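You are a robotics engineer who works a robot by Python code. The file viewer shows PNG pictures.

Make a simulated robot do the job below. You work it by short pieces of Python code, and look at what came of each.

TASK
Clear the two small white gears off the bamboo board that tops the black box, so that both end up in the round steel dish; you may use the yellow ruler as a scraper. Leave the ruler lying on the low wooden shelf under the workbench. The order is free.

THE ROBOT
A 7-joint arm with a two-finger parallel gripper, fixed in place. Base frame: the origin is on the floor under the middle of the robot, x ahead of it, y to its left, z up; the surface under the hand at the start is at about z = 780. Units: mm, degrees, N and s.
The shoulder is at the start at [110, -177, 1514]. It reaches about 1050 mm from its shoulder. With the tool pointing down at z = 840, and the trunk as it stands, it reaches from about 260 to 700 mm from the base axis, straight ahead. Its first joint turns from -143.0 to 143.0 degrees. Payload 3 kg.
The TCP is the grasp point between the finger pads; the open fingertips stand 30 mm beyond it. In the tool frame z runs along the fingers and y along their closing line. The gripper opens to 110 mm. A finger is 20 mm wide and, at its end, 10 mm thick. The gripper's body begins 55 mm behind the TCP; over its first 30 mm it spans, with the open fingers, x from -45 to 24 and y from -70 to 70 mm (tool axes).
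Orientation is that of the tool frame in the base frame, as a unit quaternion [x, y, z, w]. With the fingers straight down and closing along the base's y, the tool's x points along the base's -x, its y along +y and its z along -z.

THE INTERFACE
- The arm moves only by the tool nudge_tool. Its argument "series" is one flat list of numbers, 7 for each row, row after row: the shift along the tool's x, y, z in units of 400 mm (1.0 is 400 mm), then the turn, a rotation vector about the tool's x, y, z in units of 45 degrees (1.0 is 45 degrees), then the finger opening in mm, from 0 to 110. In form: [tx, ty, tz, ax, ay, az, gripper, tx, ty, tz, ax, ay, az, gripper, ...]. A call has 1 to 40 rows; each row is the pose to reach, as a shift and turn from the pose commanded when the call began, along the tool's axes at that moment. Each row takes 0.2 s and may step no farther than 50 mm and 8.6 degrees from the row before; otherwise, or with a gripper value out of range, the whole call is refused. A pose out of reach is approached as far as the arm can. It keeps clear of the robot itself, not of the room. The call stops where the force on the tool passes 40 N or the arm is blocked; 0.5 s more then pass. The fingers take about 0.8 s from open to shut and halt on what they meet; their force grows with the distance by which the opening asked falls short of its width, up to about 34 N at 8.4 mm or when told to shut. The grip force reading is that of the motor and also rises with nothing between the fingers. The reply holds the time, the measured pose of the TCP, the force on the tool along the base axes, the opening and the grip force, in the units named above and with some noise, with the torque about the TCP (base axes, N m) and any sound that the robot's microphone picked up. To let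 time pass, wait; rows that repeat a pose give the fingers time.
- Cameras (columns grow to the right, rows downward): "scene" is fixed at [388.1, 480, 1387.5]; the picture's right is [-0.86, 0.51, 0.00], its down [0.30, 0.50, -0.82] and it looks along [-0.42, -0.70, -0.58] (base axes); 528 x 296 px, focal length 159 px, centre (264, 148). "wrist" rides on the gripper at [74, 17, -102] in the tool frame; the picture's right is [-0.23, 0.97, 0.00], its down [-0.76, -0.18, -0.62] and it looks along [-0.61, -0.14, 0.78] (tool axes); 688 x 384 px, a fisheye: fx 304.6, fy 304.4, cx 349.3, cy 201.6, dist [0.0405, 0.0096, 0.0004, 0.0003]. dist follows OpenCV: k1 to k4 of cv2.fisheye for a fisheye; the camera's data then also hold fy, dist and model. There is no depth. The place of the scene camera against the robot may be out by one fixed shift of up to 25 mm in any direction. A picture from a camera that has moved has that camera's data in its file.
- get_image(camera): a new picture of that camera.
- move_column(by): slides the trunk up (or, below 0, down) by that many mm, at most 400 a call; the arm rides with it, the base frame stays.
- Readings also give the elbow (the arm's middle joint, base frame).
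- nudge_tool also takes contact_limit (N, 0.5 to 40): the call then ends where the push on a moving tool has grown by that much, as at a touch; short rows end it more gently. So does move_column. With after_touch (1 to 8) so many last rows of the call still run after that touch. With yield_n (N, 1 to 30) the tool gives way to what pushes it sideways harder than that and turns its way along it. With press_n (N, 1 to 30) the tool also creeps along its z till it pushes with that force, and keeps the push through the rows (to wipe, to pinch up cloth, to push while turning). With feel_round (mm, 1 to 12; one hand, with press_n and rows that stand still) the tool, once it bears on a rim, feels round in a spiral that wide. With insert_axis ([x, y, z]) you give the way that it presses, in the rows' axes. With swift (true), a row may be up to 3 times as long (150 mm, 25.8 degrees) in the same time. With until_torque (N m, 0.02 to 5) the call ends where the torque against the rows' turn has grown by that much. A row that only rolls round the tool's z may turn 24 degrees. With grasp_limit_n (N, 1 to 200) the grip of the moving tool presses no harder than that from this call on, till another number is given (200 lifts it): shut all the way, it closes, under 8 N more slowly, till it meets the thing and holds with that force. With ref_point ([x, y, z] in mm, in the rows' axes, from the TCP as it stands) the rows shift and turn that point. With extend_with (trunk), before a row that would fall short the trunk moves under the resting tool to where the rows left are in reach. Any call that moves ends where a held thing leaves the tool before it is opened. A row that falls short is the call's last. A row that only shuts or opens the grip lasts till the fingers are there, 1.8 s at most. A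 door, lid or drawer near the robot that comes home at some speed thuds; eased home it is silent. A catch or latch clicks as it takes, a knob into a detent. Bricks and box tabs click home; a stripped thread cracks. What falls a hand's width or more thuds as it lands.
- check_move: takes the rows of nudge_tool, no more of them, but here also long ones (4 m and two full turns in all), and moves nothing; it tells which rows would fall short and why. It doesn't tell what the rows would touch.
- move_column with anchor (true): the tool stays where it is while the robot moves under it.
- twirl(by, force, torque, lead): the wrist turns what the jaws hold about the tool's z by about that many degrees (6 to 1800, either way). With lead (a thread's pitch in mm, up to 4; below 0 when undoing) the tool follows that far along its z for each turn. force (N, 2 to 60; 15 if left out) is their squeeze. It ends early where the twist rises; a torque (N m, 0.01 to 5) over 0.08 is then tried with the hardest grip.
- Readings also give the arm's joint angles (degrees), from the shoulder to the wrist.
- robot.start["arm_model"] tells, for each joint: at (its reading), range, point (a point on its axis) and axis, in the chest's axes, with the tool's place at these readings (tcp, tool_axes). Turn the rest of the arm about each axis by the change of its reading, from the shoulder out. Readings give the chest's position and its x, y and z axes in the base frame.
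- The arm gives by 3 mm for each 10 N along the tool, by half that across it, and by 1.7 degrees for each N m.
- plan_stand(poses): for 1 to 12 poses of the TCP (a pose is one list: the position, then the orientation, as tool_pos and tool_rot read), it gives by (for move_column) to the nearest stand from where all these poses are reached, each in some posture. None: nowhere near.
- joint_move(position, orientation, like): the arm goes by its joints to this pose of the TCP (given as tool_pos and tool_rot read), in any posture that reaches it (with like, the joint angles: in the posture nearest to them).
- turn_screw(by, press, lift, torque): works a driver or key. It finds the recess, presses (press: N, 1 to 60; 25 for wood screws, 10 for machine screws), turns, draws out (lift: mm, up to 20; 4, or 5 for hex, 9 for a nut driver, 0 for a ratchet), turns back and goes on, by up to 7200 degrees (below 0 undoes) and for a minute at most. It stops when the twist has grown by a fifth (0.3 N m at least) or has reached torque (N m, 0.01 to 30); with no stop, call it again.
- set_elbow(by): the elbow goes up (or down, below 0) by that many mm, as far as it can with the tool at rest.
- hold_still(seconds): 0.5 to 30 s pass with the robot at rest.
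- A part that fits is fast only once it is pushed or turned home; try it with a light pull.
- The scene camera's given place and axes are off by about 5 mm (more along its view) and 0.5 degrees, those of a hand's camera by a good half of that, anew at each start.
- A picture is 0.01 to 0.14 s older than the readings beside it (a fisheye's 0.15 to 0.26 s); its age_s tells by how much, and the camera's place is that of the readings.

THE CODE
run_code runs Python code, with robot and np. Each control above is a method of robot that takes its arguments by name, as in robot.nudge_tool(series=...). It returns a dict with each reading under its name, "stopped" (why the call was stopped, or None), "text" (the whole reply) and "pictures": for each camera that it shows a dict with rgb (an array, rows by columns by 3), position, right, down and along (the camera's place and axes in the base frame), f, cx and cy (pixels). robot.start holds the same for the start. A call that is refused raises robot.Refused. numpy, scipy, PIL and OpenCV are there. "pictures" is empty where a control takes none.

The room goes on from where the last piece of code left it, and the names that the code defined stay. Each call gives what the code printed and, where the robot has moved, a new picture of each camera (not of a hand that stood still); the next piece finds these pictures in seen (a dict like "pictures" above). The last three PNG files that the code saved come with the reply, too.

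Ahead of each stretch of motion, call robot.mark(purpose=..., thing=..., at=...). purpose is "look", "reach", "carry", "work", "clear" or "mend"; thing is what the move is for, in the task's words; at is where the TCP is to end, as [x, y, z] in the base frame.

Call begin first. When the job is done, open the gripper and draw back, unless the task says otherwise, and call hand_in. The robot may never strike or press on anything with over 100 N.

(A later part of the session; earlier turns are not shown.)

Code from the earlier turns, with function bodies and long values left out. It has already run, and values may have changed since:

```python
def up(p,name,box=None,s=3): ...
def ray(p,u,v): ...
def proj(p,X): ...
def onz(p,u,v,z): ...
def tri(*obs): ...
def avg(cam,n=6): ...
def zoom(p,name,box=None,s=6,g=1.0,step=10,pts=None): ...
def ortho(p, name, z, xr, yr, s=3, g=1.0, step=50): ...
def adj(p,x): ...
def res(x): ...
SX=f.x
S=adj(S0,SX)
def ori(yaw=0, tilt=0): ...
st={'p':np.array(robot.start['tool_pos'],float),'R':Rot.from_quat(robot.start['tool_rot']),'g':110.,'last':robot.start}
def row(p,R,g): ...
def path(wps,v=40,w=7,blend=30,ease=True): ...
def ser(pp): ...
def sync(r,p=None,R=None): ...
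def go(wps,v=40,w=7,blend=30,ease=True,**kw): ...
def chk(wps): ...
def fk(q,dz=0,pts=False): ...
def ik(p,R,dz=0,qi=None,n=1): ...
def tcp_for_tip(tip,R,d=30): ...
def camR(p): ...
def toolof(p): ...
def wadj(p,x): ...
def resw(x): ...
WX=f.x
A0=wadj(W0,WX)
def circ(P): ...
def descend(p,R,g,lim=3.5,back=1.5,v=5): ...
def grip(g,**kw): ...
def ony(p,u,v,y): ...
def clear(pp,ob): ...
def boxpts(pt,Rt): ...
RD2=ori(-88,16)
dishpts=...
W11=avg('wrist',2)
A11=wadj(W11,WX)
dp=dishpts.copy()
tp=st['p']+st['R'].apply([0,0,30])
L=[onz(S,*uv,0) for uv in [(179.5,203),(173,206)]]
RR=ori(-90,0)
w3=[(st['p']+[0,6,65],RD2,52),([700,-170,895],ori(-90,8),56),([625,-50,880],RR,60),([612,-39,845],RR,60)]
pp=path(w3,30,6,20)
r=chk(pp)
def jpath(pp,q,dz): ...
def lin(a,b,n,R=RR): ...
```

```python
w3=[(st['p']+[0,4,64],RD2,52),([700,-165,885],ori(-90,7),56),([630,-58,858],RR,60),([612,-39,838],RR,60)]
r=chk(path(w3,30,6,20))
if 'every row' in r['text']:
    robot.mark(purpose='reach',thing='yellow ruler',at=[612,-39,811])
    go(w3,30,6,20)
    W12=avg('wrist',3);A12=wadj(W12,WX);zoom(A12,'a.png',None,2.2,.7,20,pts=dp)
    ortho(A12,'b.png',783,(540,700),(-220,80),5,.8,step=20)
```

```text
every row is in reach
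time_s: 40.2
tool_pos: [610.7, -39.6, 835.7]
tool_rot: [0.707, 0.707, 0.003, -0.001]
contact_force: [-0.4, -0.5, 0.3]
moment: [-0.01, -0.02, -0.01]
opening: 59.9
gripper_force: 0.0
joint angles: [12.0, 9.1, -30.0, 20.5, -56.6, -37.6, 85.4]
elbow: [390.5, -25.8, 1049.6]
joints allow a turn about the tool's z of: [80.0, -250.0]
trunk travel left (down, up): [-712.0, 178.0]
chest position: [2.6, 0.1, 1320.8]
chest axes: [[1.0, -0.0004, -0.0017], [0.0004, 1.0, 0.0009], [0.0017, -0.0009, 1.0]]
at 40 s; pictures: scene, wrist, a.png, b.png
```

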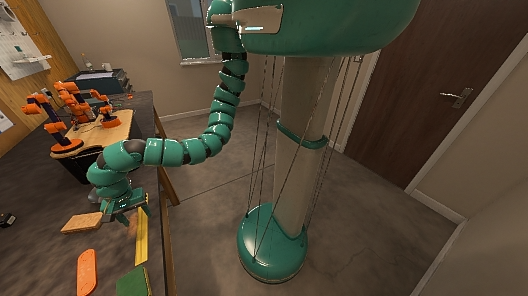

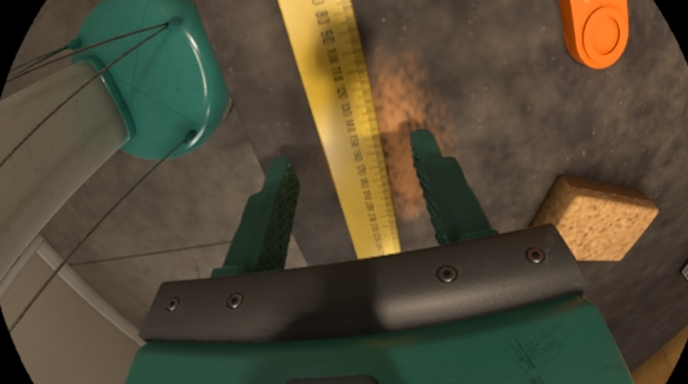

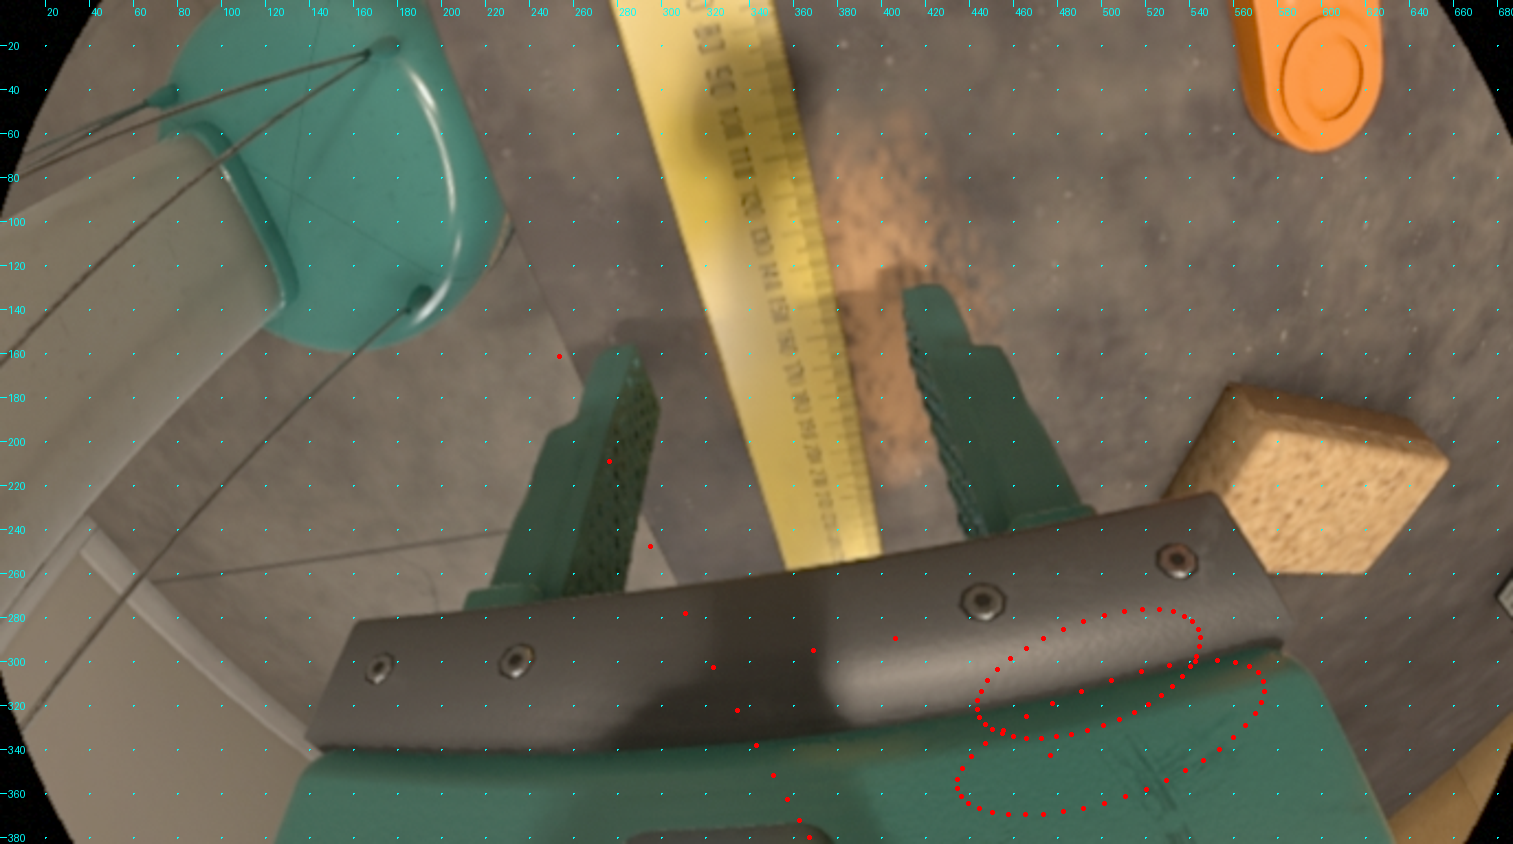

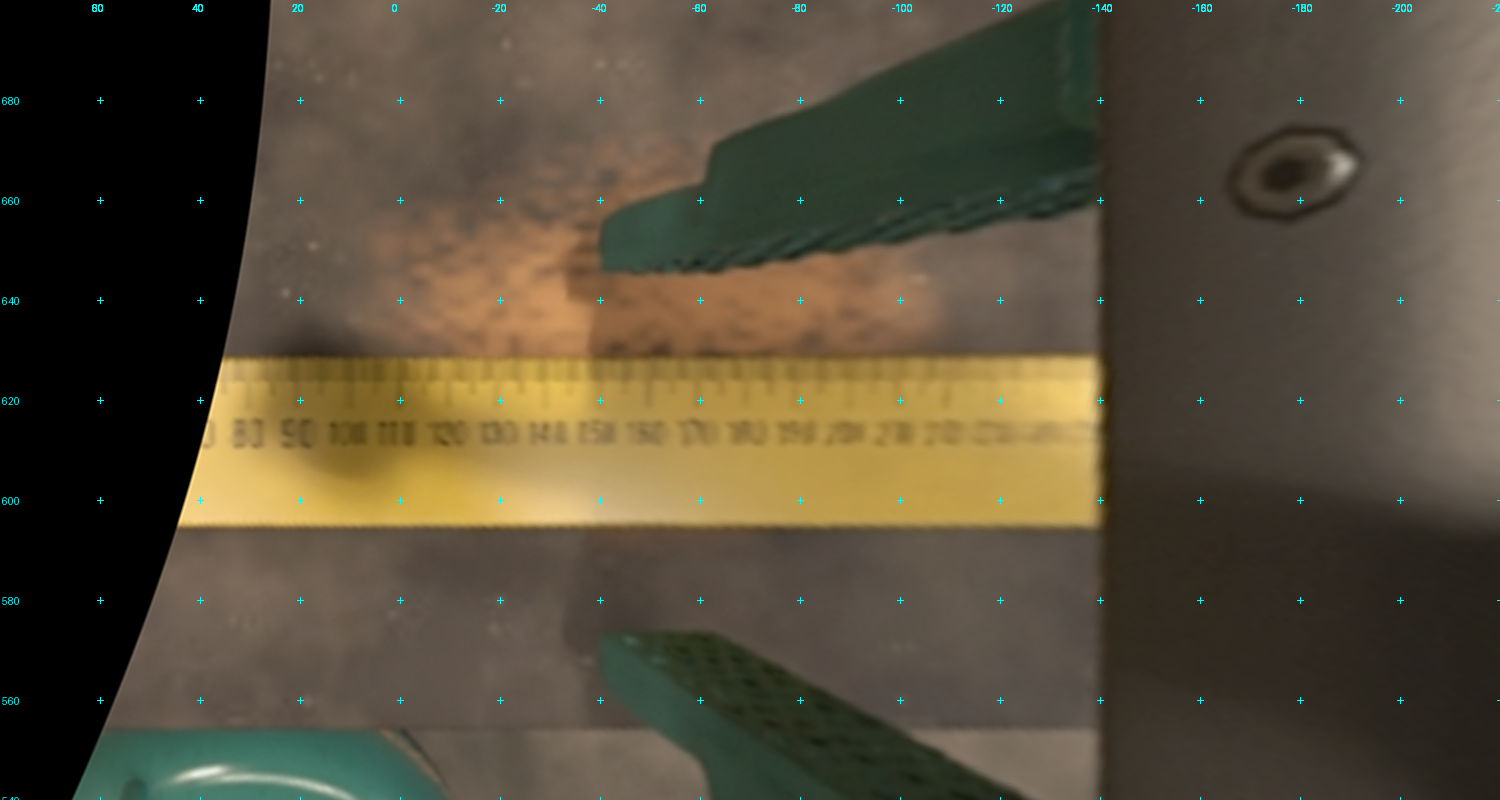

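```python
pp=path([([612.5,-39,805],RR,48)],5,3,0,False)
r=robot.nudge_tool(series=ser(pp),contact_limit=3);st['g']=48;sync(r);st['R']=RR
zoom(avg('wrist',2),'a.png',(240,70,460,240),5,.8)
```

```text
time_s: 42.2
tool_pos: [612.9, -38.8, 809.5]
tool_rot: [0.707, 0.707, 0.001, -0.002]
contact_force: [-0.3, 1.1, 0.5]
moment: [0.02, -0.03, 0.03]
opening: 49.8
gripper_force: 0.1
joint angles: [14.1, 8.8, -29.2, 19.3, -53.8, -36.4, 87.6]
elbow: [393.1, -30.7, 1039.2]
joints allow a turn about the tool's z of: [80.0, -260.0]
trunk travel left (down, up): [-713.0, 177.0]
chest position: [2.5, 0.2, 1320.6]
chest axes: [[1.0, 0.0, -0.0016], [0.0001, 1.0, 0.0008], [0.0016, -0.0008, 1.0]]
stopped in row 7: the force on the tool changed by as much as was asked; the commanded pose now lies on the row's line, as far along as the tool got
at 42 s; pictures: scene, wrist, a.png
```

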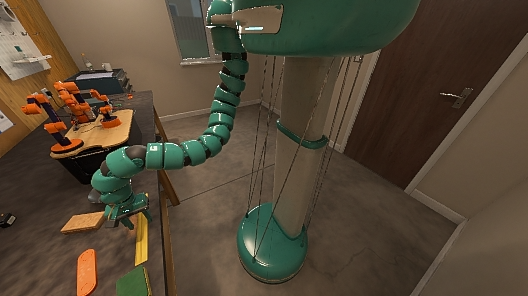

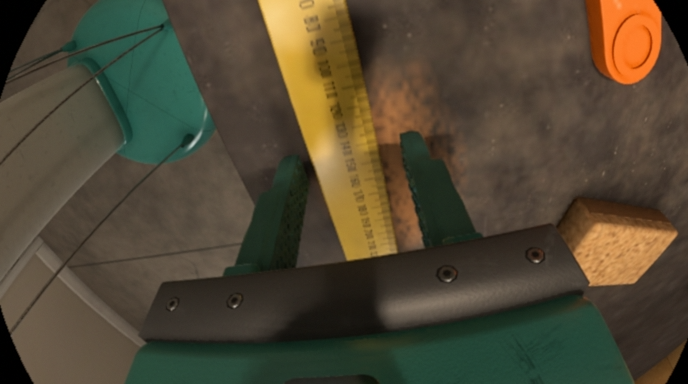

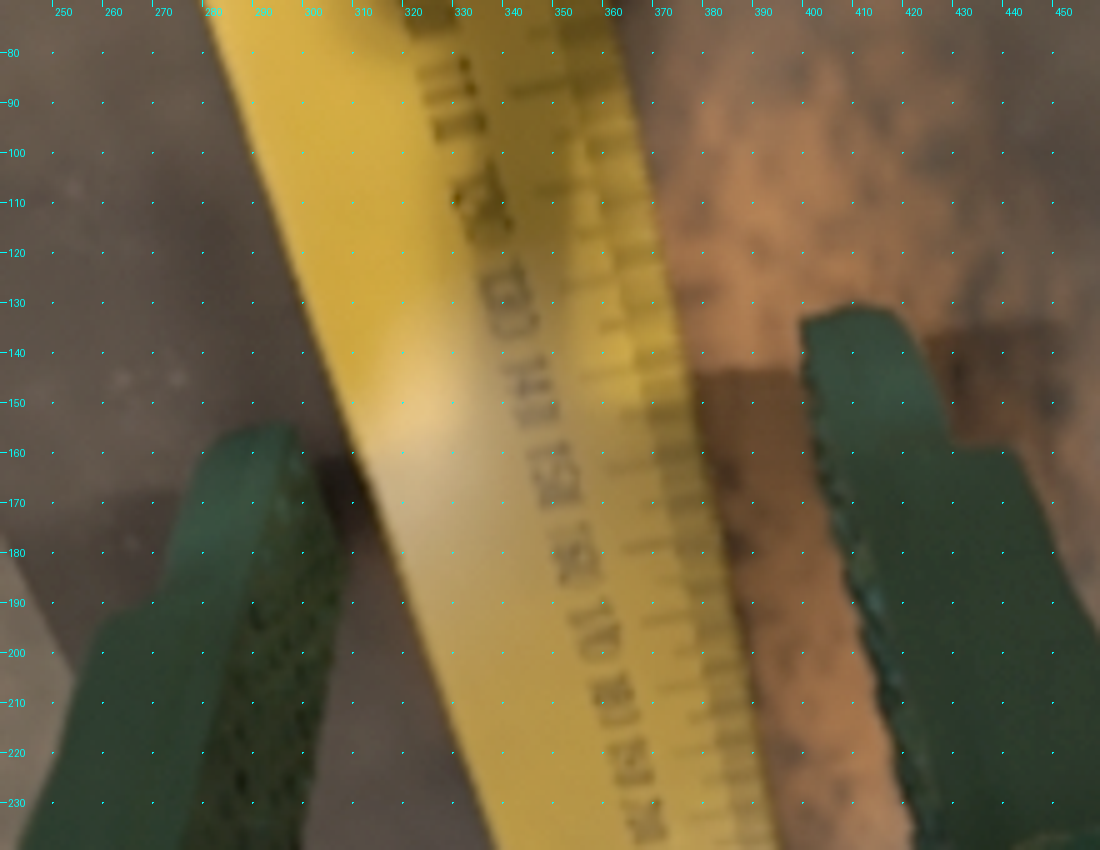

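```python
r=grip(0,grasp_limit_n=22)
Wg=avg('wrist',2);zoom(Wg,'a.png',(240,70,460,240),5,.8)
c3=[(st['p']+[0,0,42],RR,0),([540,50,850],RR,0),([440,130,845],RR,0)]
chk(path(c3,30,6,15));
```

```text
time_s: 43.6
tool_pos: [613.3, -38.7, 809.8]
tool_rot: [0.707, 0.707, 0.001, -0.002]
contact_force: [-1.0, 0.1, -0.2]
mean force: [0.08, 0.04, 0.1]
moment: [0.0, -0.02, 0.0]
opening: 32.9
gripper_force: 20.0
joint angles: [14.1, 8.8, -29.2, 19.3, -53.7, -36.4, 87.7]
elbow: [393.1, -30.7, 1039.2]
joints allow a turn about the tool's z of: [80.0, -260.0]
trunk travel left (down, up): [-713.0, 177.0]
chest position: [2.6, 0.2, 1320.7]
chest axes: [[1.0, 0.0, -0.0016], [0.0, 1.0, 0.0008], [0.0016, -0.0008, 1.0]]
every row is in reach
at 44 s; pictures: scene, wrist, a.png
```

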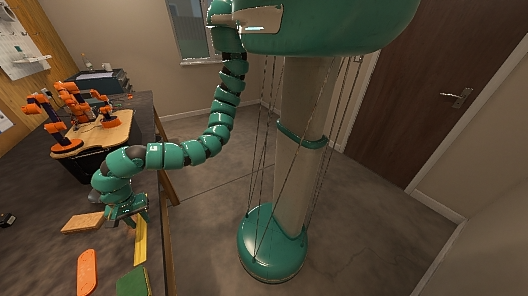

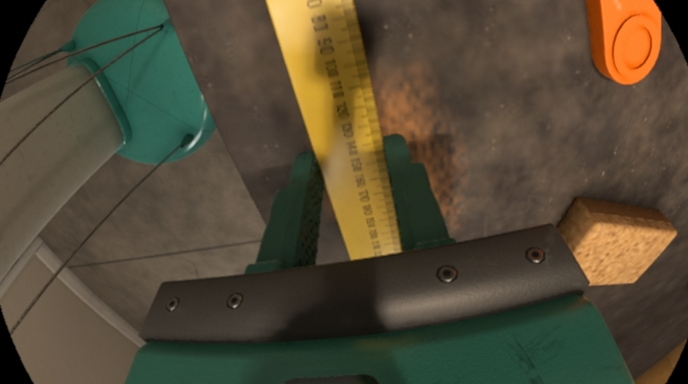

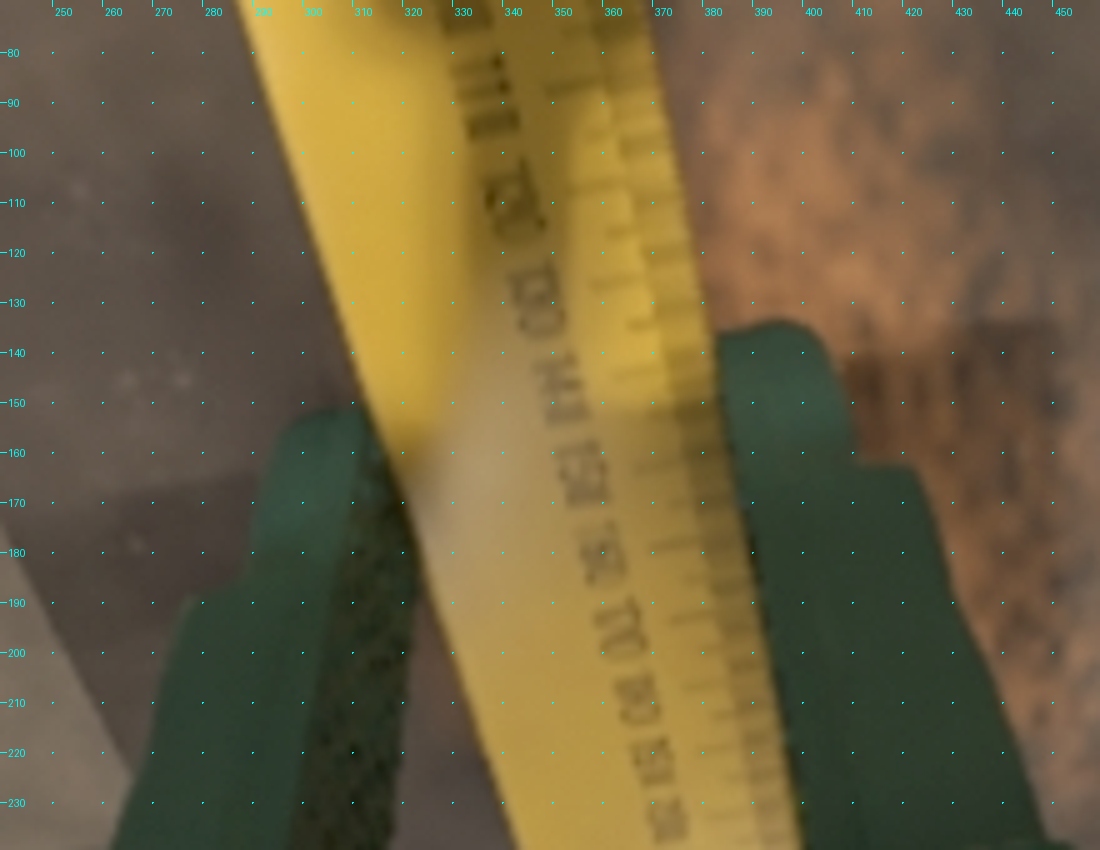

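```python
robot.mark(purpose='carry',thing='yellow ruler',at=[730,-40,230])
r=go([([611,-39,830],RR,0),([595,-36,848],RR,0)],18,6,8)
Wl=avg('wrist',2);zoom(Wl,'a.png',(240,70,460,240),5,.8)
for e in ([440,130,840],[435,180,840],[430,230,840]):
    c3=[([530,0,848],RR,0),(e,RR,0)];pp=path(c3,30,6,30);chk(pp)
    q=st['last']['joint angles']
    for p,R,g in pp:q,er=ik(p,R,-108,q)
    print(q,er,fk(q,-108,True)[0].round().tolist())
```

```text
time_s: 44.9
tool_pos: [594.3, -35.6, 848.5]
tool_rot: [0.707, 0.707, 0.001, -0.002]
contact_force: [0.2, -0.2, -0.6]
moment: [0.0, 0.0, 0.01]
opening: 32.9
gripper_force: 19.9
joint angles: [7.4, 8.8, -29.9, 22.4, -59.7, -38.7, 83.0]
elbow: [379.1, -8.6, 1054.0]
joints allow a turn about the tool's z of: [80.0, -250.0]
trunk travel left (down, up): [-713.0, 177.0]
chest position: [2.5, 0.3, 1320.7]
chest axes: [[1.0, -0.0001, -0.0016], [0.0001, 1.0, 0.0008], [0.0016, -0.0008, 1.0]]
every row is in reach
[-11.6   5.4 -36.   25.7 -76.1 -36.6  88.5] 0.0 [[111.0, -177.0, 1406.0], [207.0, -157.0, 1244.0], [232.0, -114.0, 1131.0], [217.0, 136.0, 1057.0], [278.0, 134.0, 1080.0], [440.0, 130.0, 1035.0], [440.0, 130.0, 975.0], [440.0, 130.0, 840.0]]
every row is in reach
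[-13.    6.1 -36.   23.1 -72.8 -36.4 100.4] 0.0 [[111.0, -177.0, 1406.0], [206.0, -155.0, 1244.0], [234.0, -110.0, 1132.0], [216.0, 140.0, 1060.0], [276.0, 151.0, 1081.0], [435.0, 180.0, 1035.0], [435.0, 180.0, 975.0], [435.0, 180.0, 840.0]]
every row is in reach
[-13.    7.2 -36.   19.9 -68.4 -36.  113.3] 0.0 [[111.0, -177.0, 1406.0], [206.0, -155.0, 1244.0], [240.0, -108.0, 1134.0], [225.0, 142.0, 1064.0], [282.0, 167.0, 1084.0], [430.0, 230.0, 1035.0], [430.0, 230.0, 975.0], [430.0, 230.0, 840.0]]
at 45 s; pictures: scene, wrist, a.png
```

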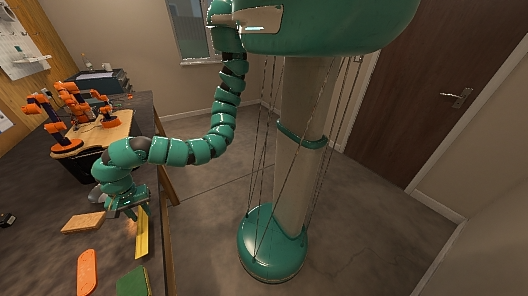

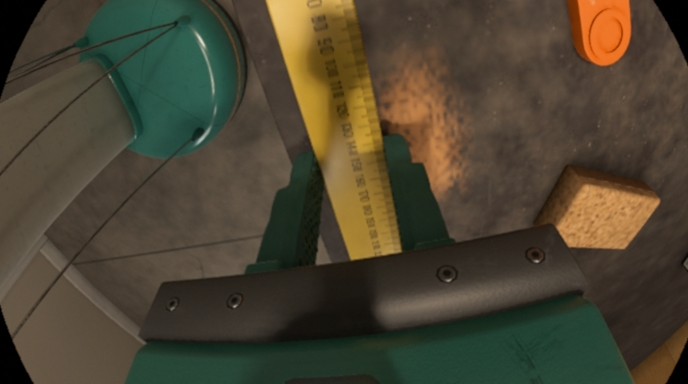

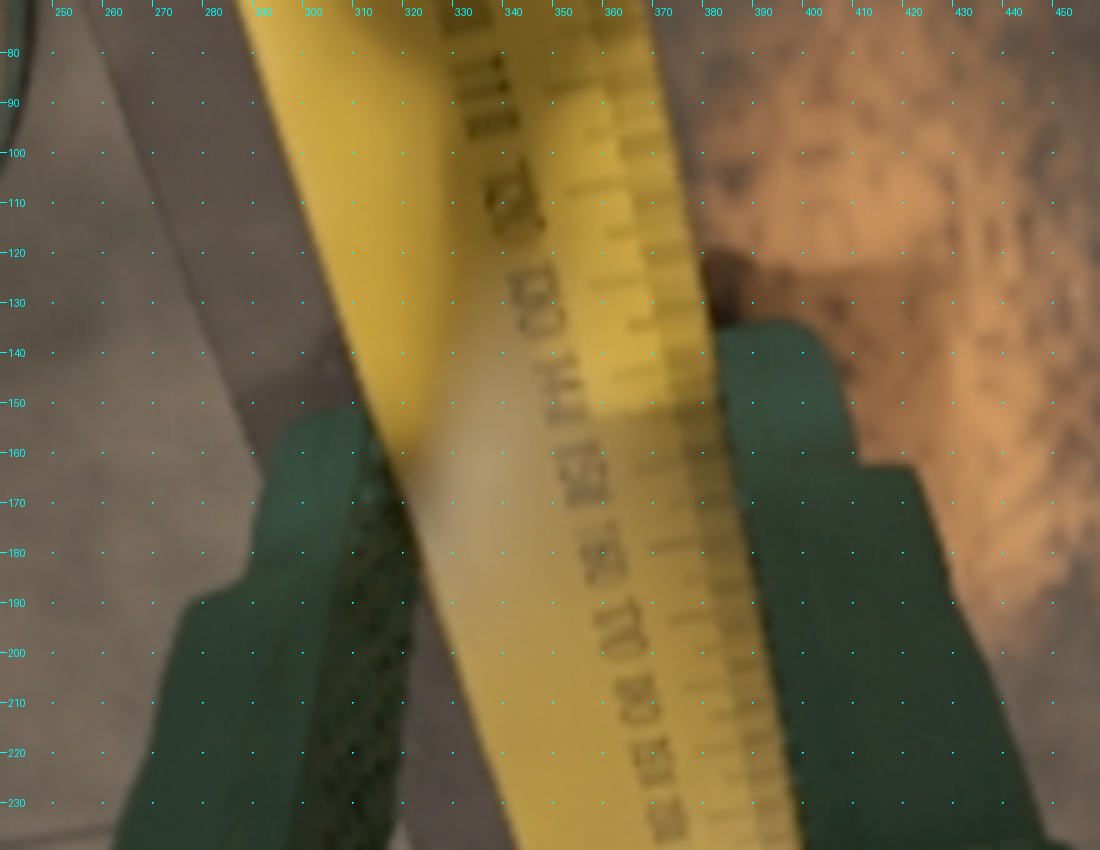

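```python
c3=[([530,30,838],RR,0),([438,190,825],RR,0)]
r=chk(path(c3,30,6,30))
if 'every row' in r['text']:
    r=go(c3,30,6,30)
    W13=avg('wrist',2);A13=wadj(W13,WX);S13=adj(avg('scene'),SX)
    zoom(A13,'a.png',None,2.2,.6,20,pts=[[550,y,780] for y in range(-800,400,40)]);zoom(S13,'b.png',(30,70,190,230),7,.7)
```

```text
every row is in reach
time_s: 48.1
tool_pos: [438.1, 191.4, 824.0]
tool_rot: [0.707, 0.708, 0.0, -0.001]
contact_force: [0.0, -0.3, -0.4]
moment: [-0.02, -0.01, 0.03]
opening: 32.9
gripper_force: 20.0
joint angles: [-22.7, 7.4, -30.9, 22.1, -61.2, -37.2, 114.2]
elbow: [237.5, 103.2, 1043.5]
joints allow a turn about the tool's z of: [50.0, -280.0]
trunk travel left (down, up): [-713.0, 177.0]
chest position: [1.5, -0.6, 1320.8]
chest axes: [[1.0, 0.0, -0.001], [0.0, 1.0, 0.0001], [0.001, -0.0001, 1.0]]
at 48 s; pictures: scene, wrist, a.png, b.png
```

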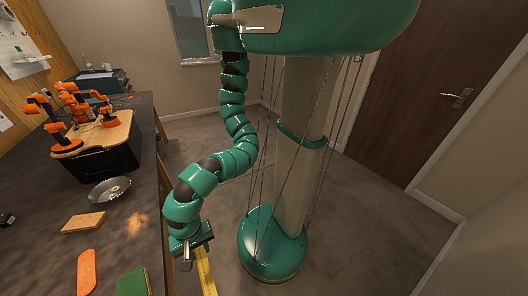

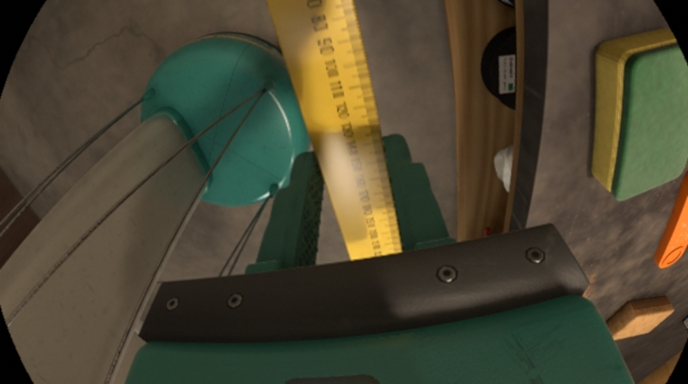

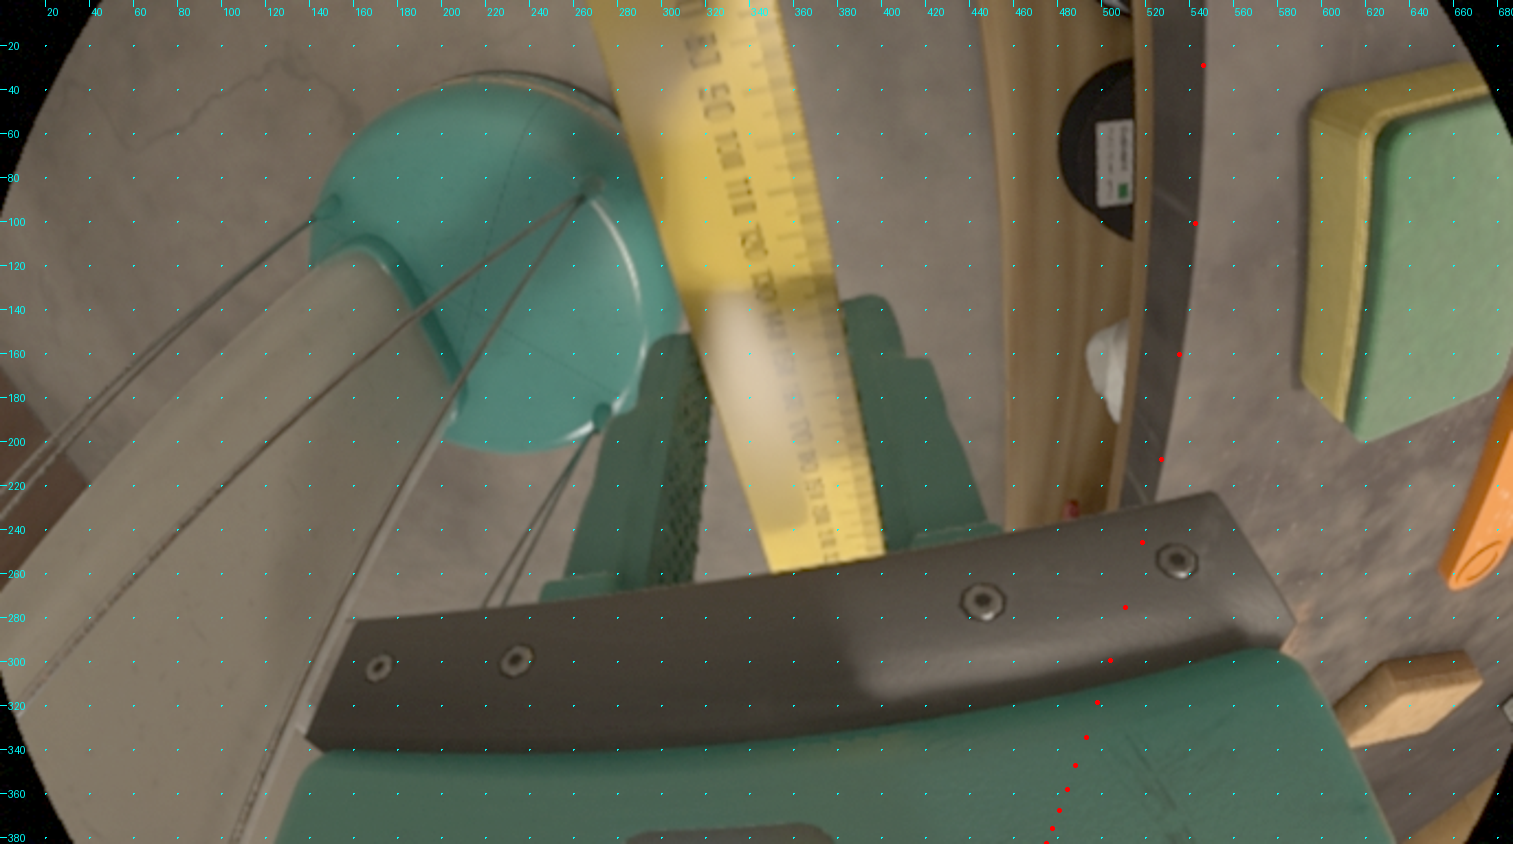

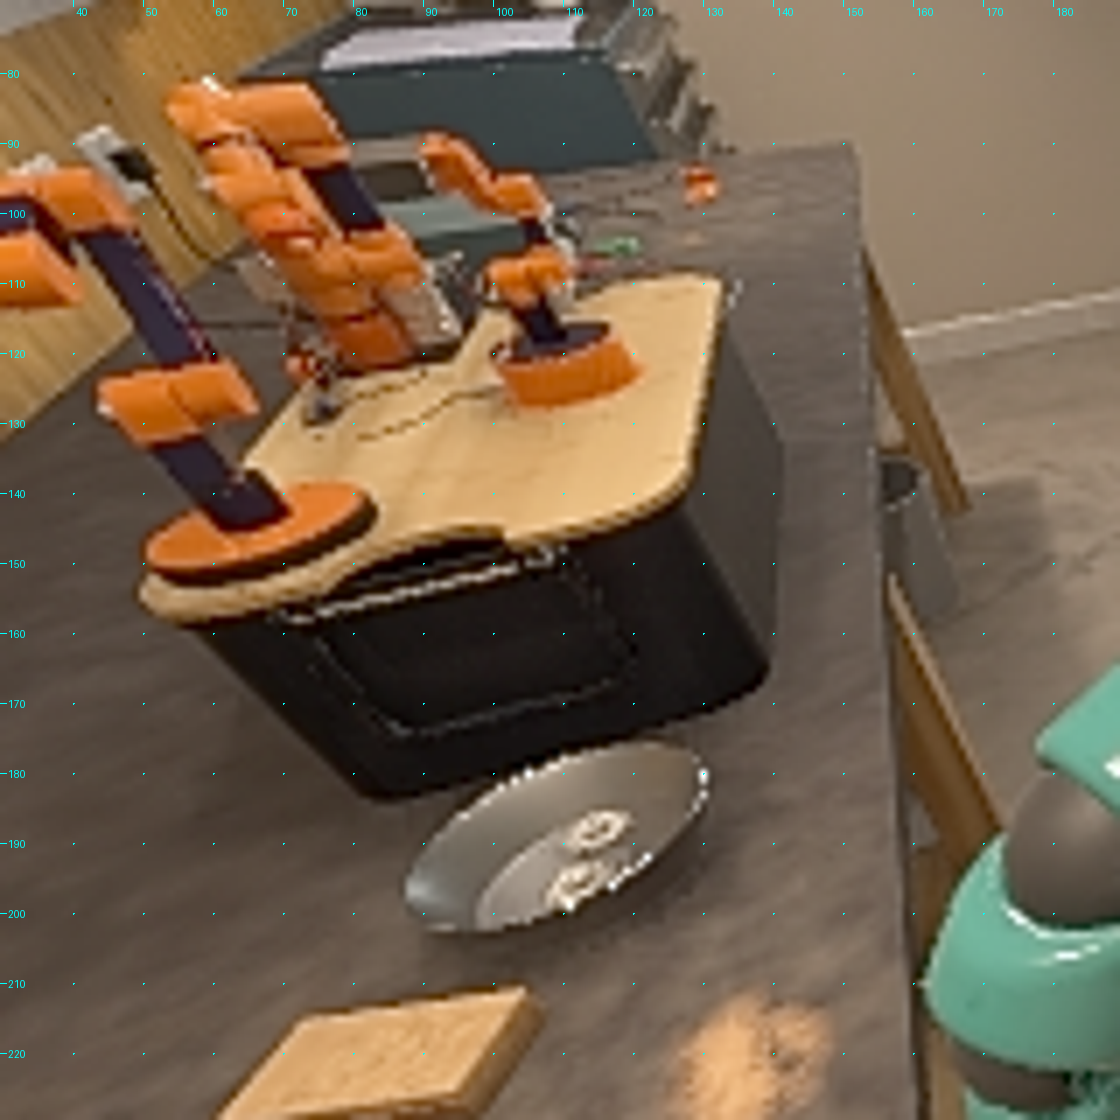

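```python
r=robot.move_column(by=-300);sync(r,st['p']+[0,0,-300],st['R'])
W14=avg('wrist',3);A14=wadj(W14,WX)
zoom(A14,'a.png',(380,0,688,384),4,.6,20);zoom(A13,'b.png',(420,0,560,260),6,.6,10)
```

```text
time_s: 52.2
tool_pos: [438.3, 192.2, 525.0]
tool_rot: [0.707, 0.707, 0.0, -0.001]
contact_force: [0.3, -0.4, -0.5]
moment: [0.0, 0.03, 0.0]
opening: 32.9
gripper_force: 20.2
joint angles: [-22.7, 7.4, -30.9, 22.1, -61.3, -37.1, 114.2]
elbow: [238.6, 102.2, 744.3]
trunk travel left (down, up): [-413.0, 477.0]
chest position: [1.8, 0.4, 1020.5]
chest axes: [[1.0, 0.0, -0.001], [0.0, 1.0, 0.0001], [0.001, -0.0001, 1.0]]
at 52 s; pictures: scene, wrist, a.png, b.png
```

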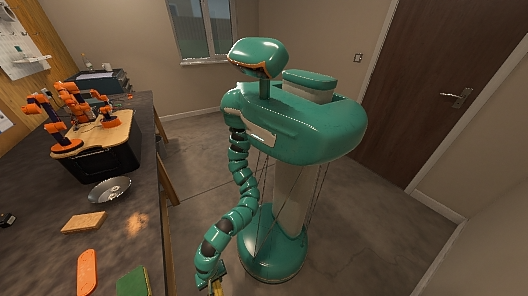

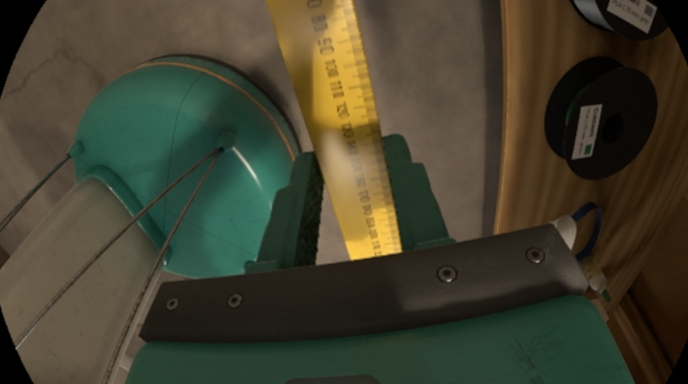

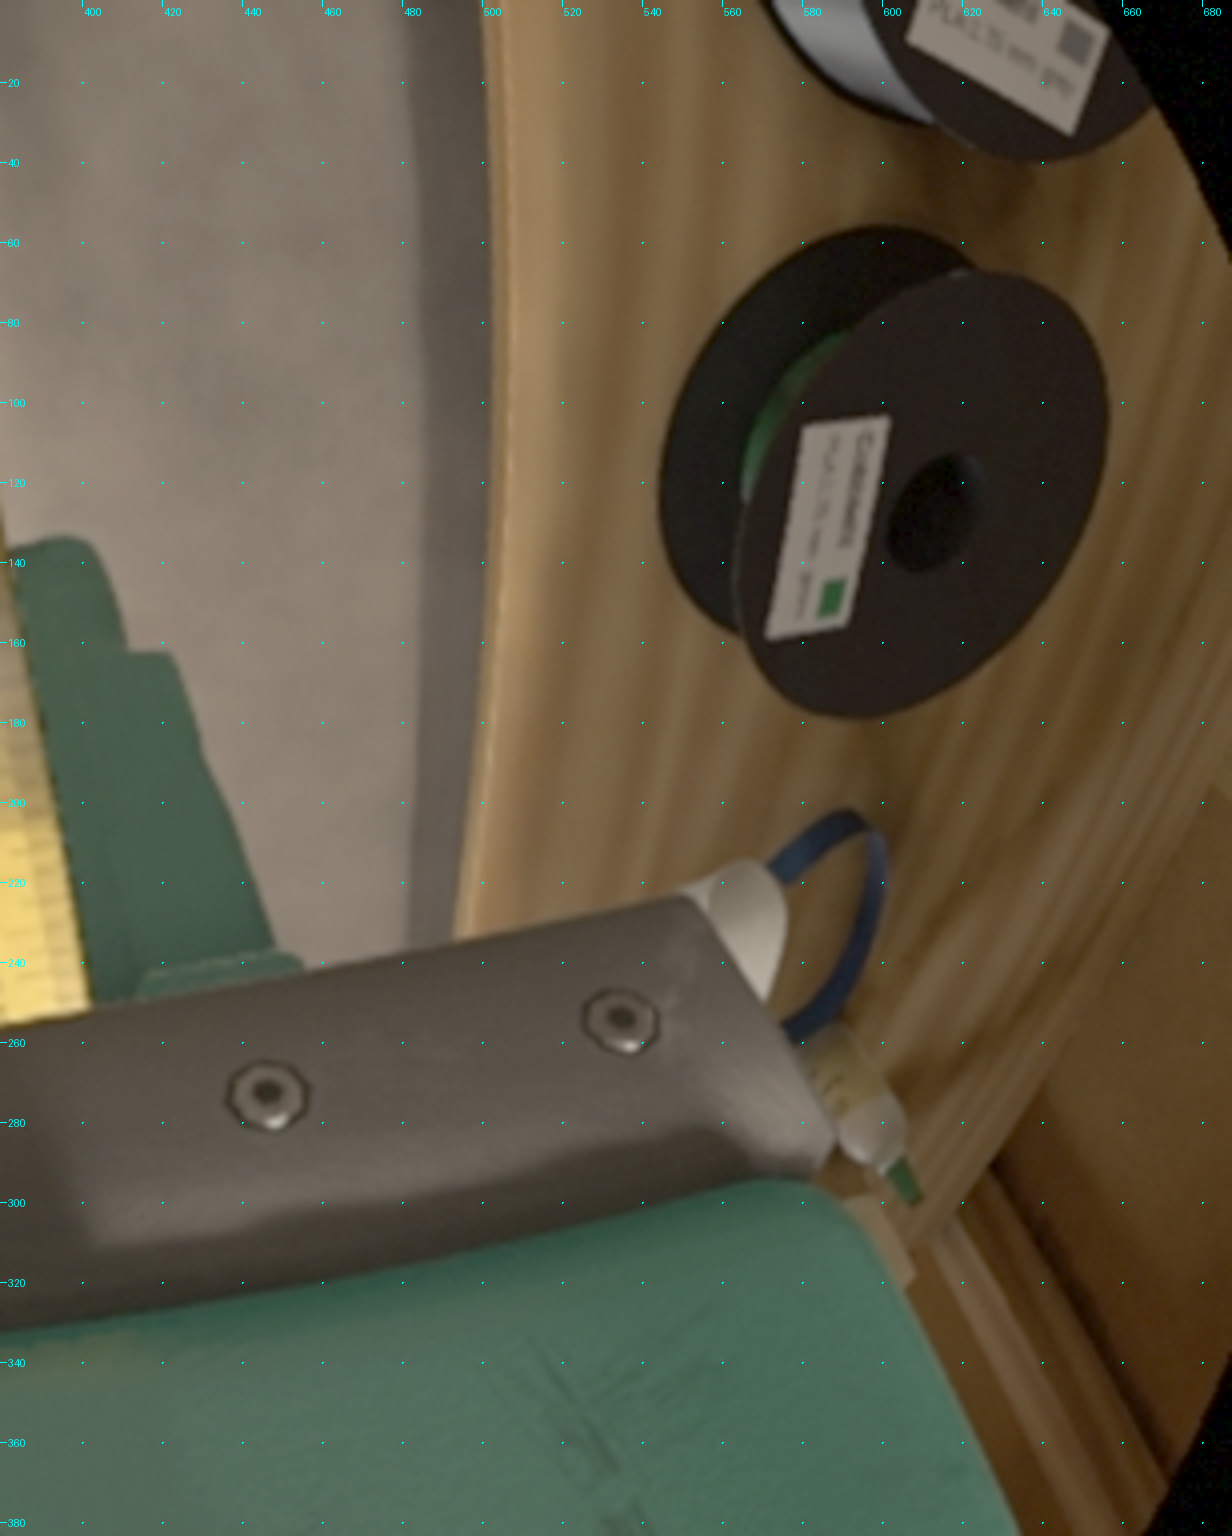

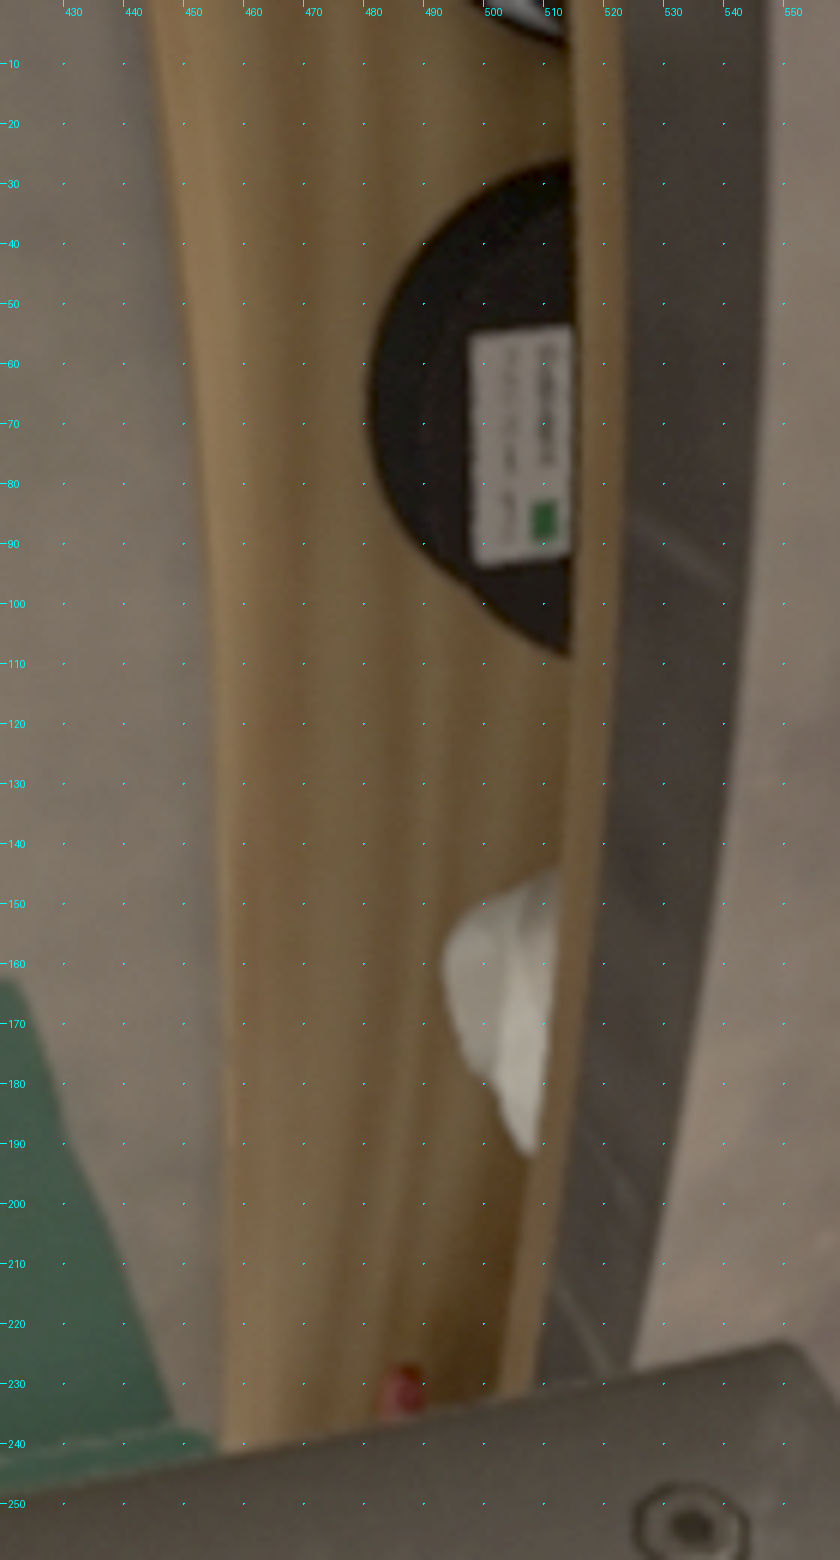

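```python
print('label',tri((A13,497.7,55),(A14,580,105.5)),tri((A13,498.5,94),(A14,571,159.5)),tri((A13,510,86),(A14,587,149)))
for z in (180,200,210,220,240):
    print(z,'edge',onz(A13,456.5,100,z),onz(A14,507,100,z),onz(A14,498,225,z),onz(S,176,295,z),'spool',circ([onz(A13,*uv,z) for uv in [(514,26),(490,39),(480.5,66),(488,90)]]),circ([onz(A14,*uv,z) for uv in [(600,55.5),(565,73),(544,122),(560,155),(622,65)]]))
def onx(p,u,v,x):
    o,d=ray(p,u,v); return o+d*(x-o[0])/d[0]
print('apron',[onx(A13,515,80,x) for x in (580,600,620)])
ortho(A13,'a.png',210,(550,1050),(-600,450),1.5,.6);ortho(A14,'b.png',210,(550,1050),(-600,450),1.5,.6)
```

```text
label (array([753.8,  87.2, 269.1]), [0.7, 0.7]) (array([756.1,  -7.7, 268.3]), [1.5, 1.5]) (array([785.5,   8.6, 268.7]), [0.7, 0.7])
180 edge [674.3 -46.4 180. ] [674.9  69.1 180. ] [ 679. -218.  180.] [670.4  26.5 180. ] spool [846.2  31.3 102.3] [856.6  29.2 104.8]
200 edge [668.5 -38.  200. ] [665.1  78.1 200. ] [ 669.  -196.2  200. ] [665.6  34.1 200. ] spool [835.8  37.7  99.6] [838.7  40.  100.1]
210 edge [665.5 -33.7 210. ] [660.2  82.6 210. ] [ 664.1 -185.3  210. ] [663.2  37.9 210. ] spool [830.5  40.9  98.2] [829.7  45.4  97.7]
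220 edge [662.6 -29.5 220. ] [655.3  87.1 220. ] [ 659.1 -174.4  220. ] [660.8  41.7 220. ] spool [825.3  44.   96.9] [820.8  50.8  95.4]
240 edge [656.7 -21.  240. ] [645.5  96.1 240. ] [ 649.1 -152.6  240. ] [656.   49.4 240. ] spool [814.8  50.4  94.1] [802.9  61.6  90.7]
apron [array([580. , 179.1, 687.1]), array([600. , 164.7, 648.7]), array([620. , 150.3, 610.4])]
at 52 s; pictures: a.png, b.png
```

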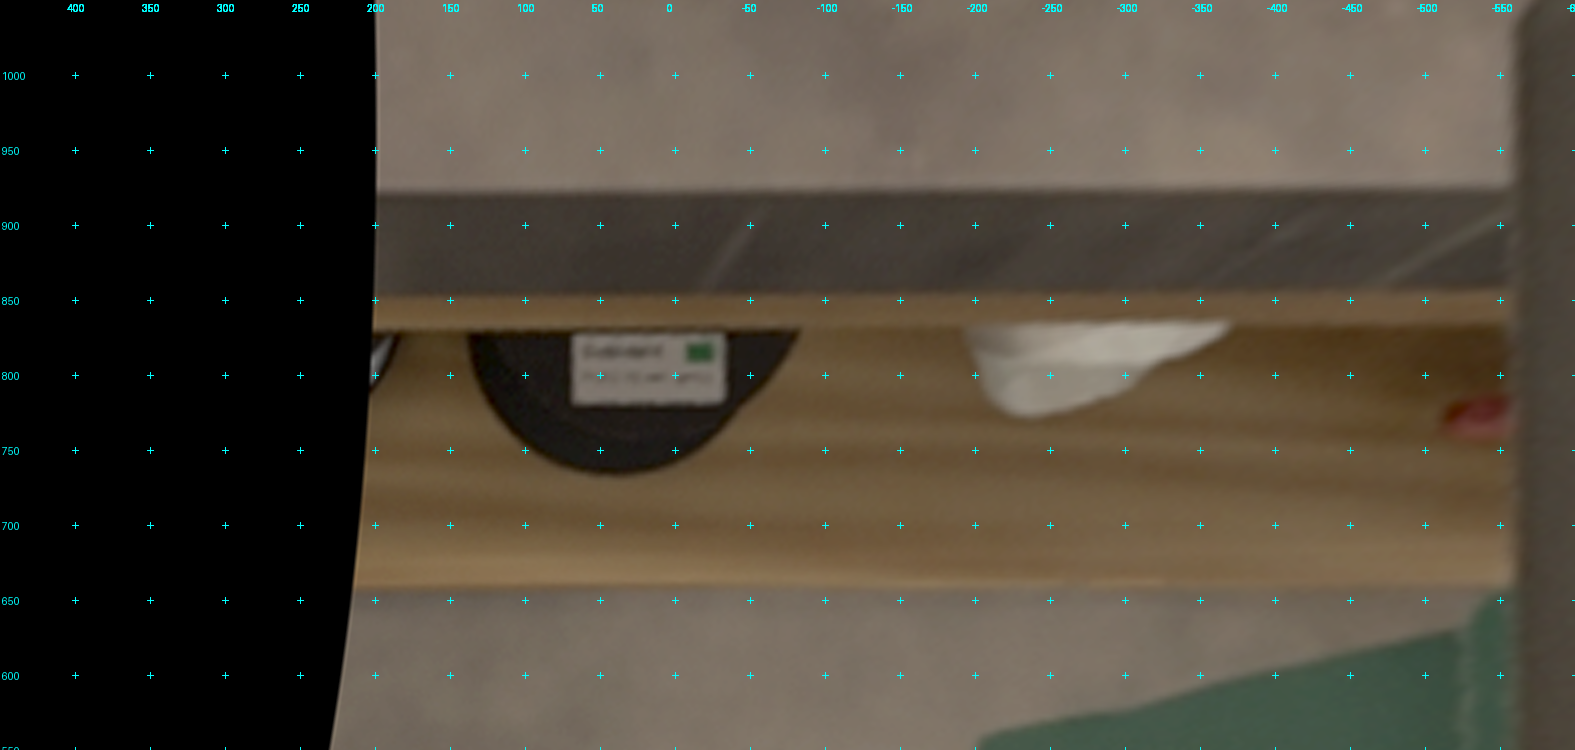

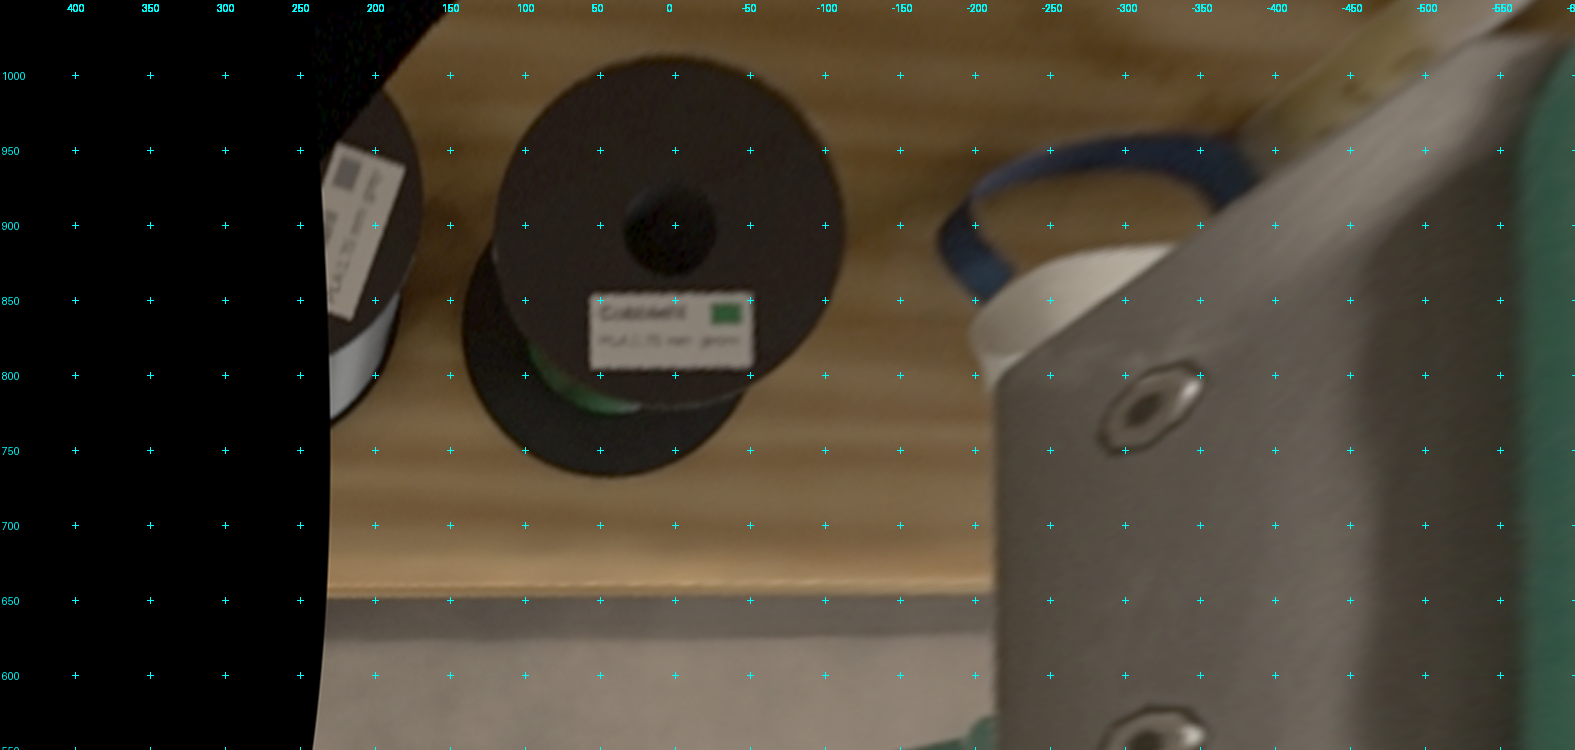

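```python
c4=[([560,20,283],RR,0),([640,-135,276],RR,0),([710,-155,252],RR,0)]
pp=path([(np.array(p)+[0,0,240],R,g) for p,R,g in c4],30,6,40)
r=chk(pp+[(np.array([712,-155,220+240]),RR,0)])
if 'every row' in r['text']:
    robot.mark(purpose='carry',thing='yellow ruler',at=[710,-155,230])
    r=robot.move_column(by=-240);sync(r,st['p']+[0,0,-240],st['R'])
    W15=avg('wrist',2);A15=wadj(W15,WX)
    if not r['stopped'] and r['opening']>30 and 'every row' in chk(path(c4,30,6,40))['text']:
        go(c4,30,6,40)
        W16=avg('wrist',3);A16=wadj(W16,WX)
        ortho(A15,'a.png',200,(550,950),(-400,300),2,.6);ortho(A16,'b.png',200,(550,950),(-400,100),3,.6)
```

```text
every row is in reach
time_s: 55.4
tool_pos: [436.1, 191.0, 286.0]
tool_rot: [0.707, 0.707, 0.001, -0.001]
contact_force: [0.2, 0.4, -0.1]
moment: [0.02, 0.01, 0.01]
opening: 32.9
gripper_force: 20.0
joint angles: [-23.1, 7.4, -30.8, 22.3, -61.3, -37.3, 114.0]
elbow: [238.9, 102.2, 502.8]
trunk travel left (down, up): [-173.0, 717.0]
chest position: [0.7, 0.2, 780.1]
chest axes: [[1.0, 0.0, -0.001], [0.0, 1.0, 0.0002], [0.001, -0.0002, 1.0]]
every row is in reach
time_s: 59.3
tool_pos: [708.0, -156.1, 251.8]
tool_rot: [0.708, 0.706, 0.001, 0.0]
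contact_force: [0.8, 0.2, 0.2]
moment: [-0.01, -0.01, -0.03]
opening: 32.9
gripper_force: 19.5
joint angles: [33.2, 16.8, -24.1, 8.7, -28.4, -31.7, 94.8]
elbow: [488.4, -173.1, 521.1]
joints allow a turn about the tool's z of: [80.0, -280.0]
trunk travel left (down, up): [-173.0, 717.0]
chest position: [2.4, -1.7, 776.5]
chest axes: [[1.0, -0.0002, -0.0021], [0.0002, 1.0, 0.0014], [0.0021, -0.0014, 1.0]]
at 59 s; pictures: scene, wrist, a.png, b.png
```

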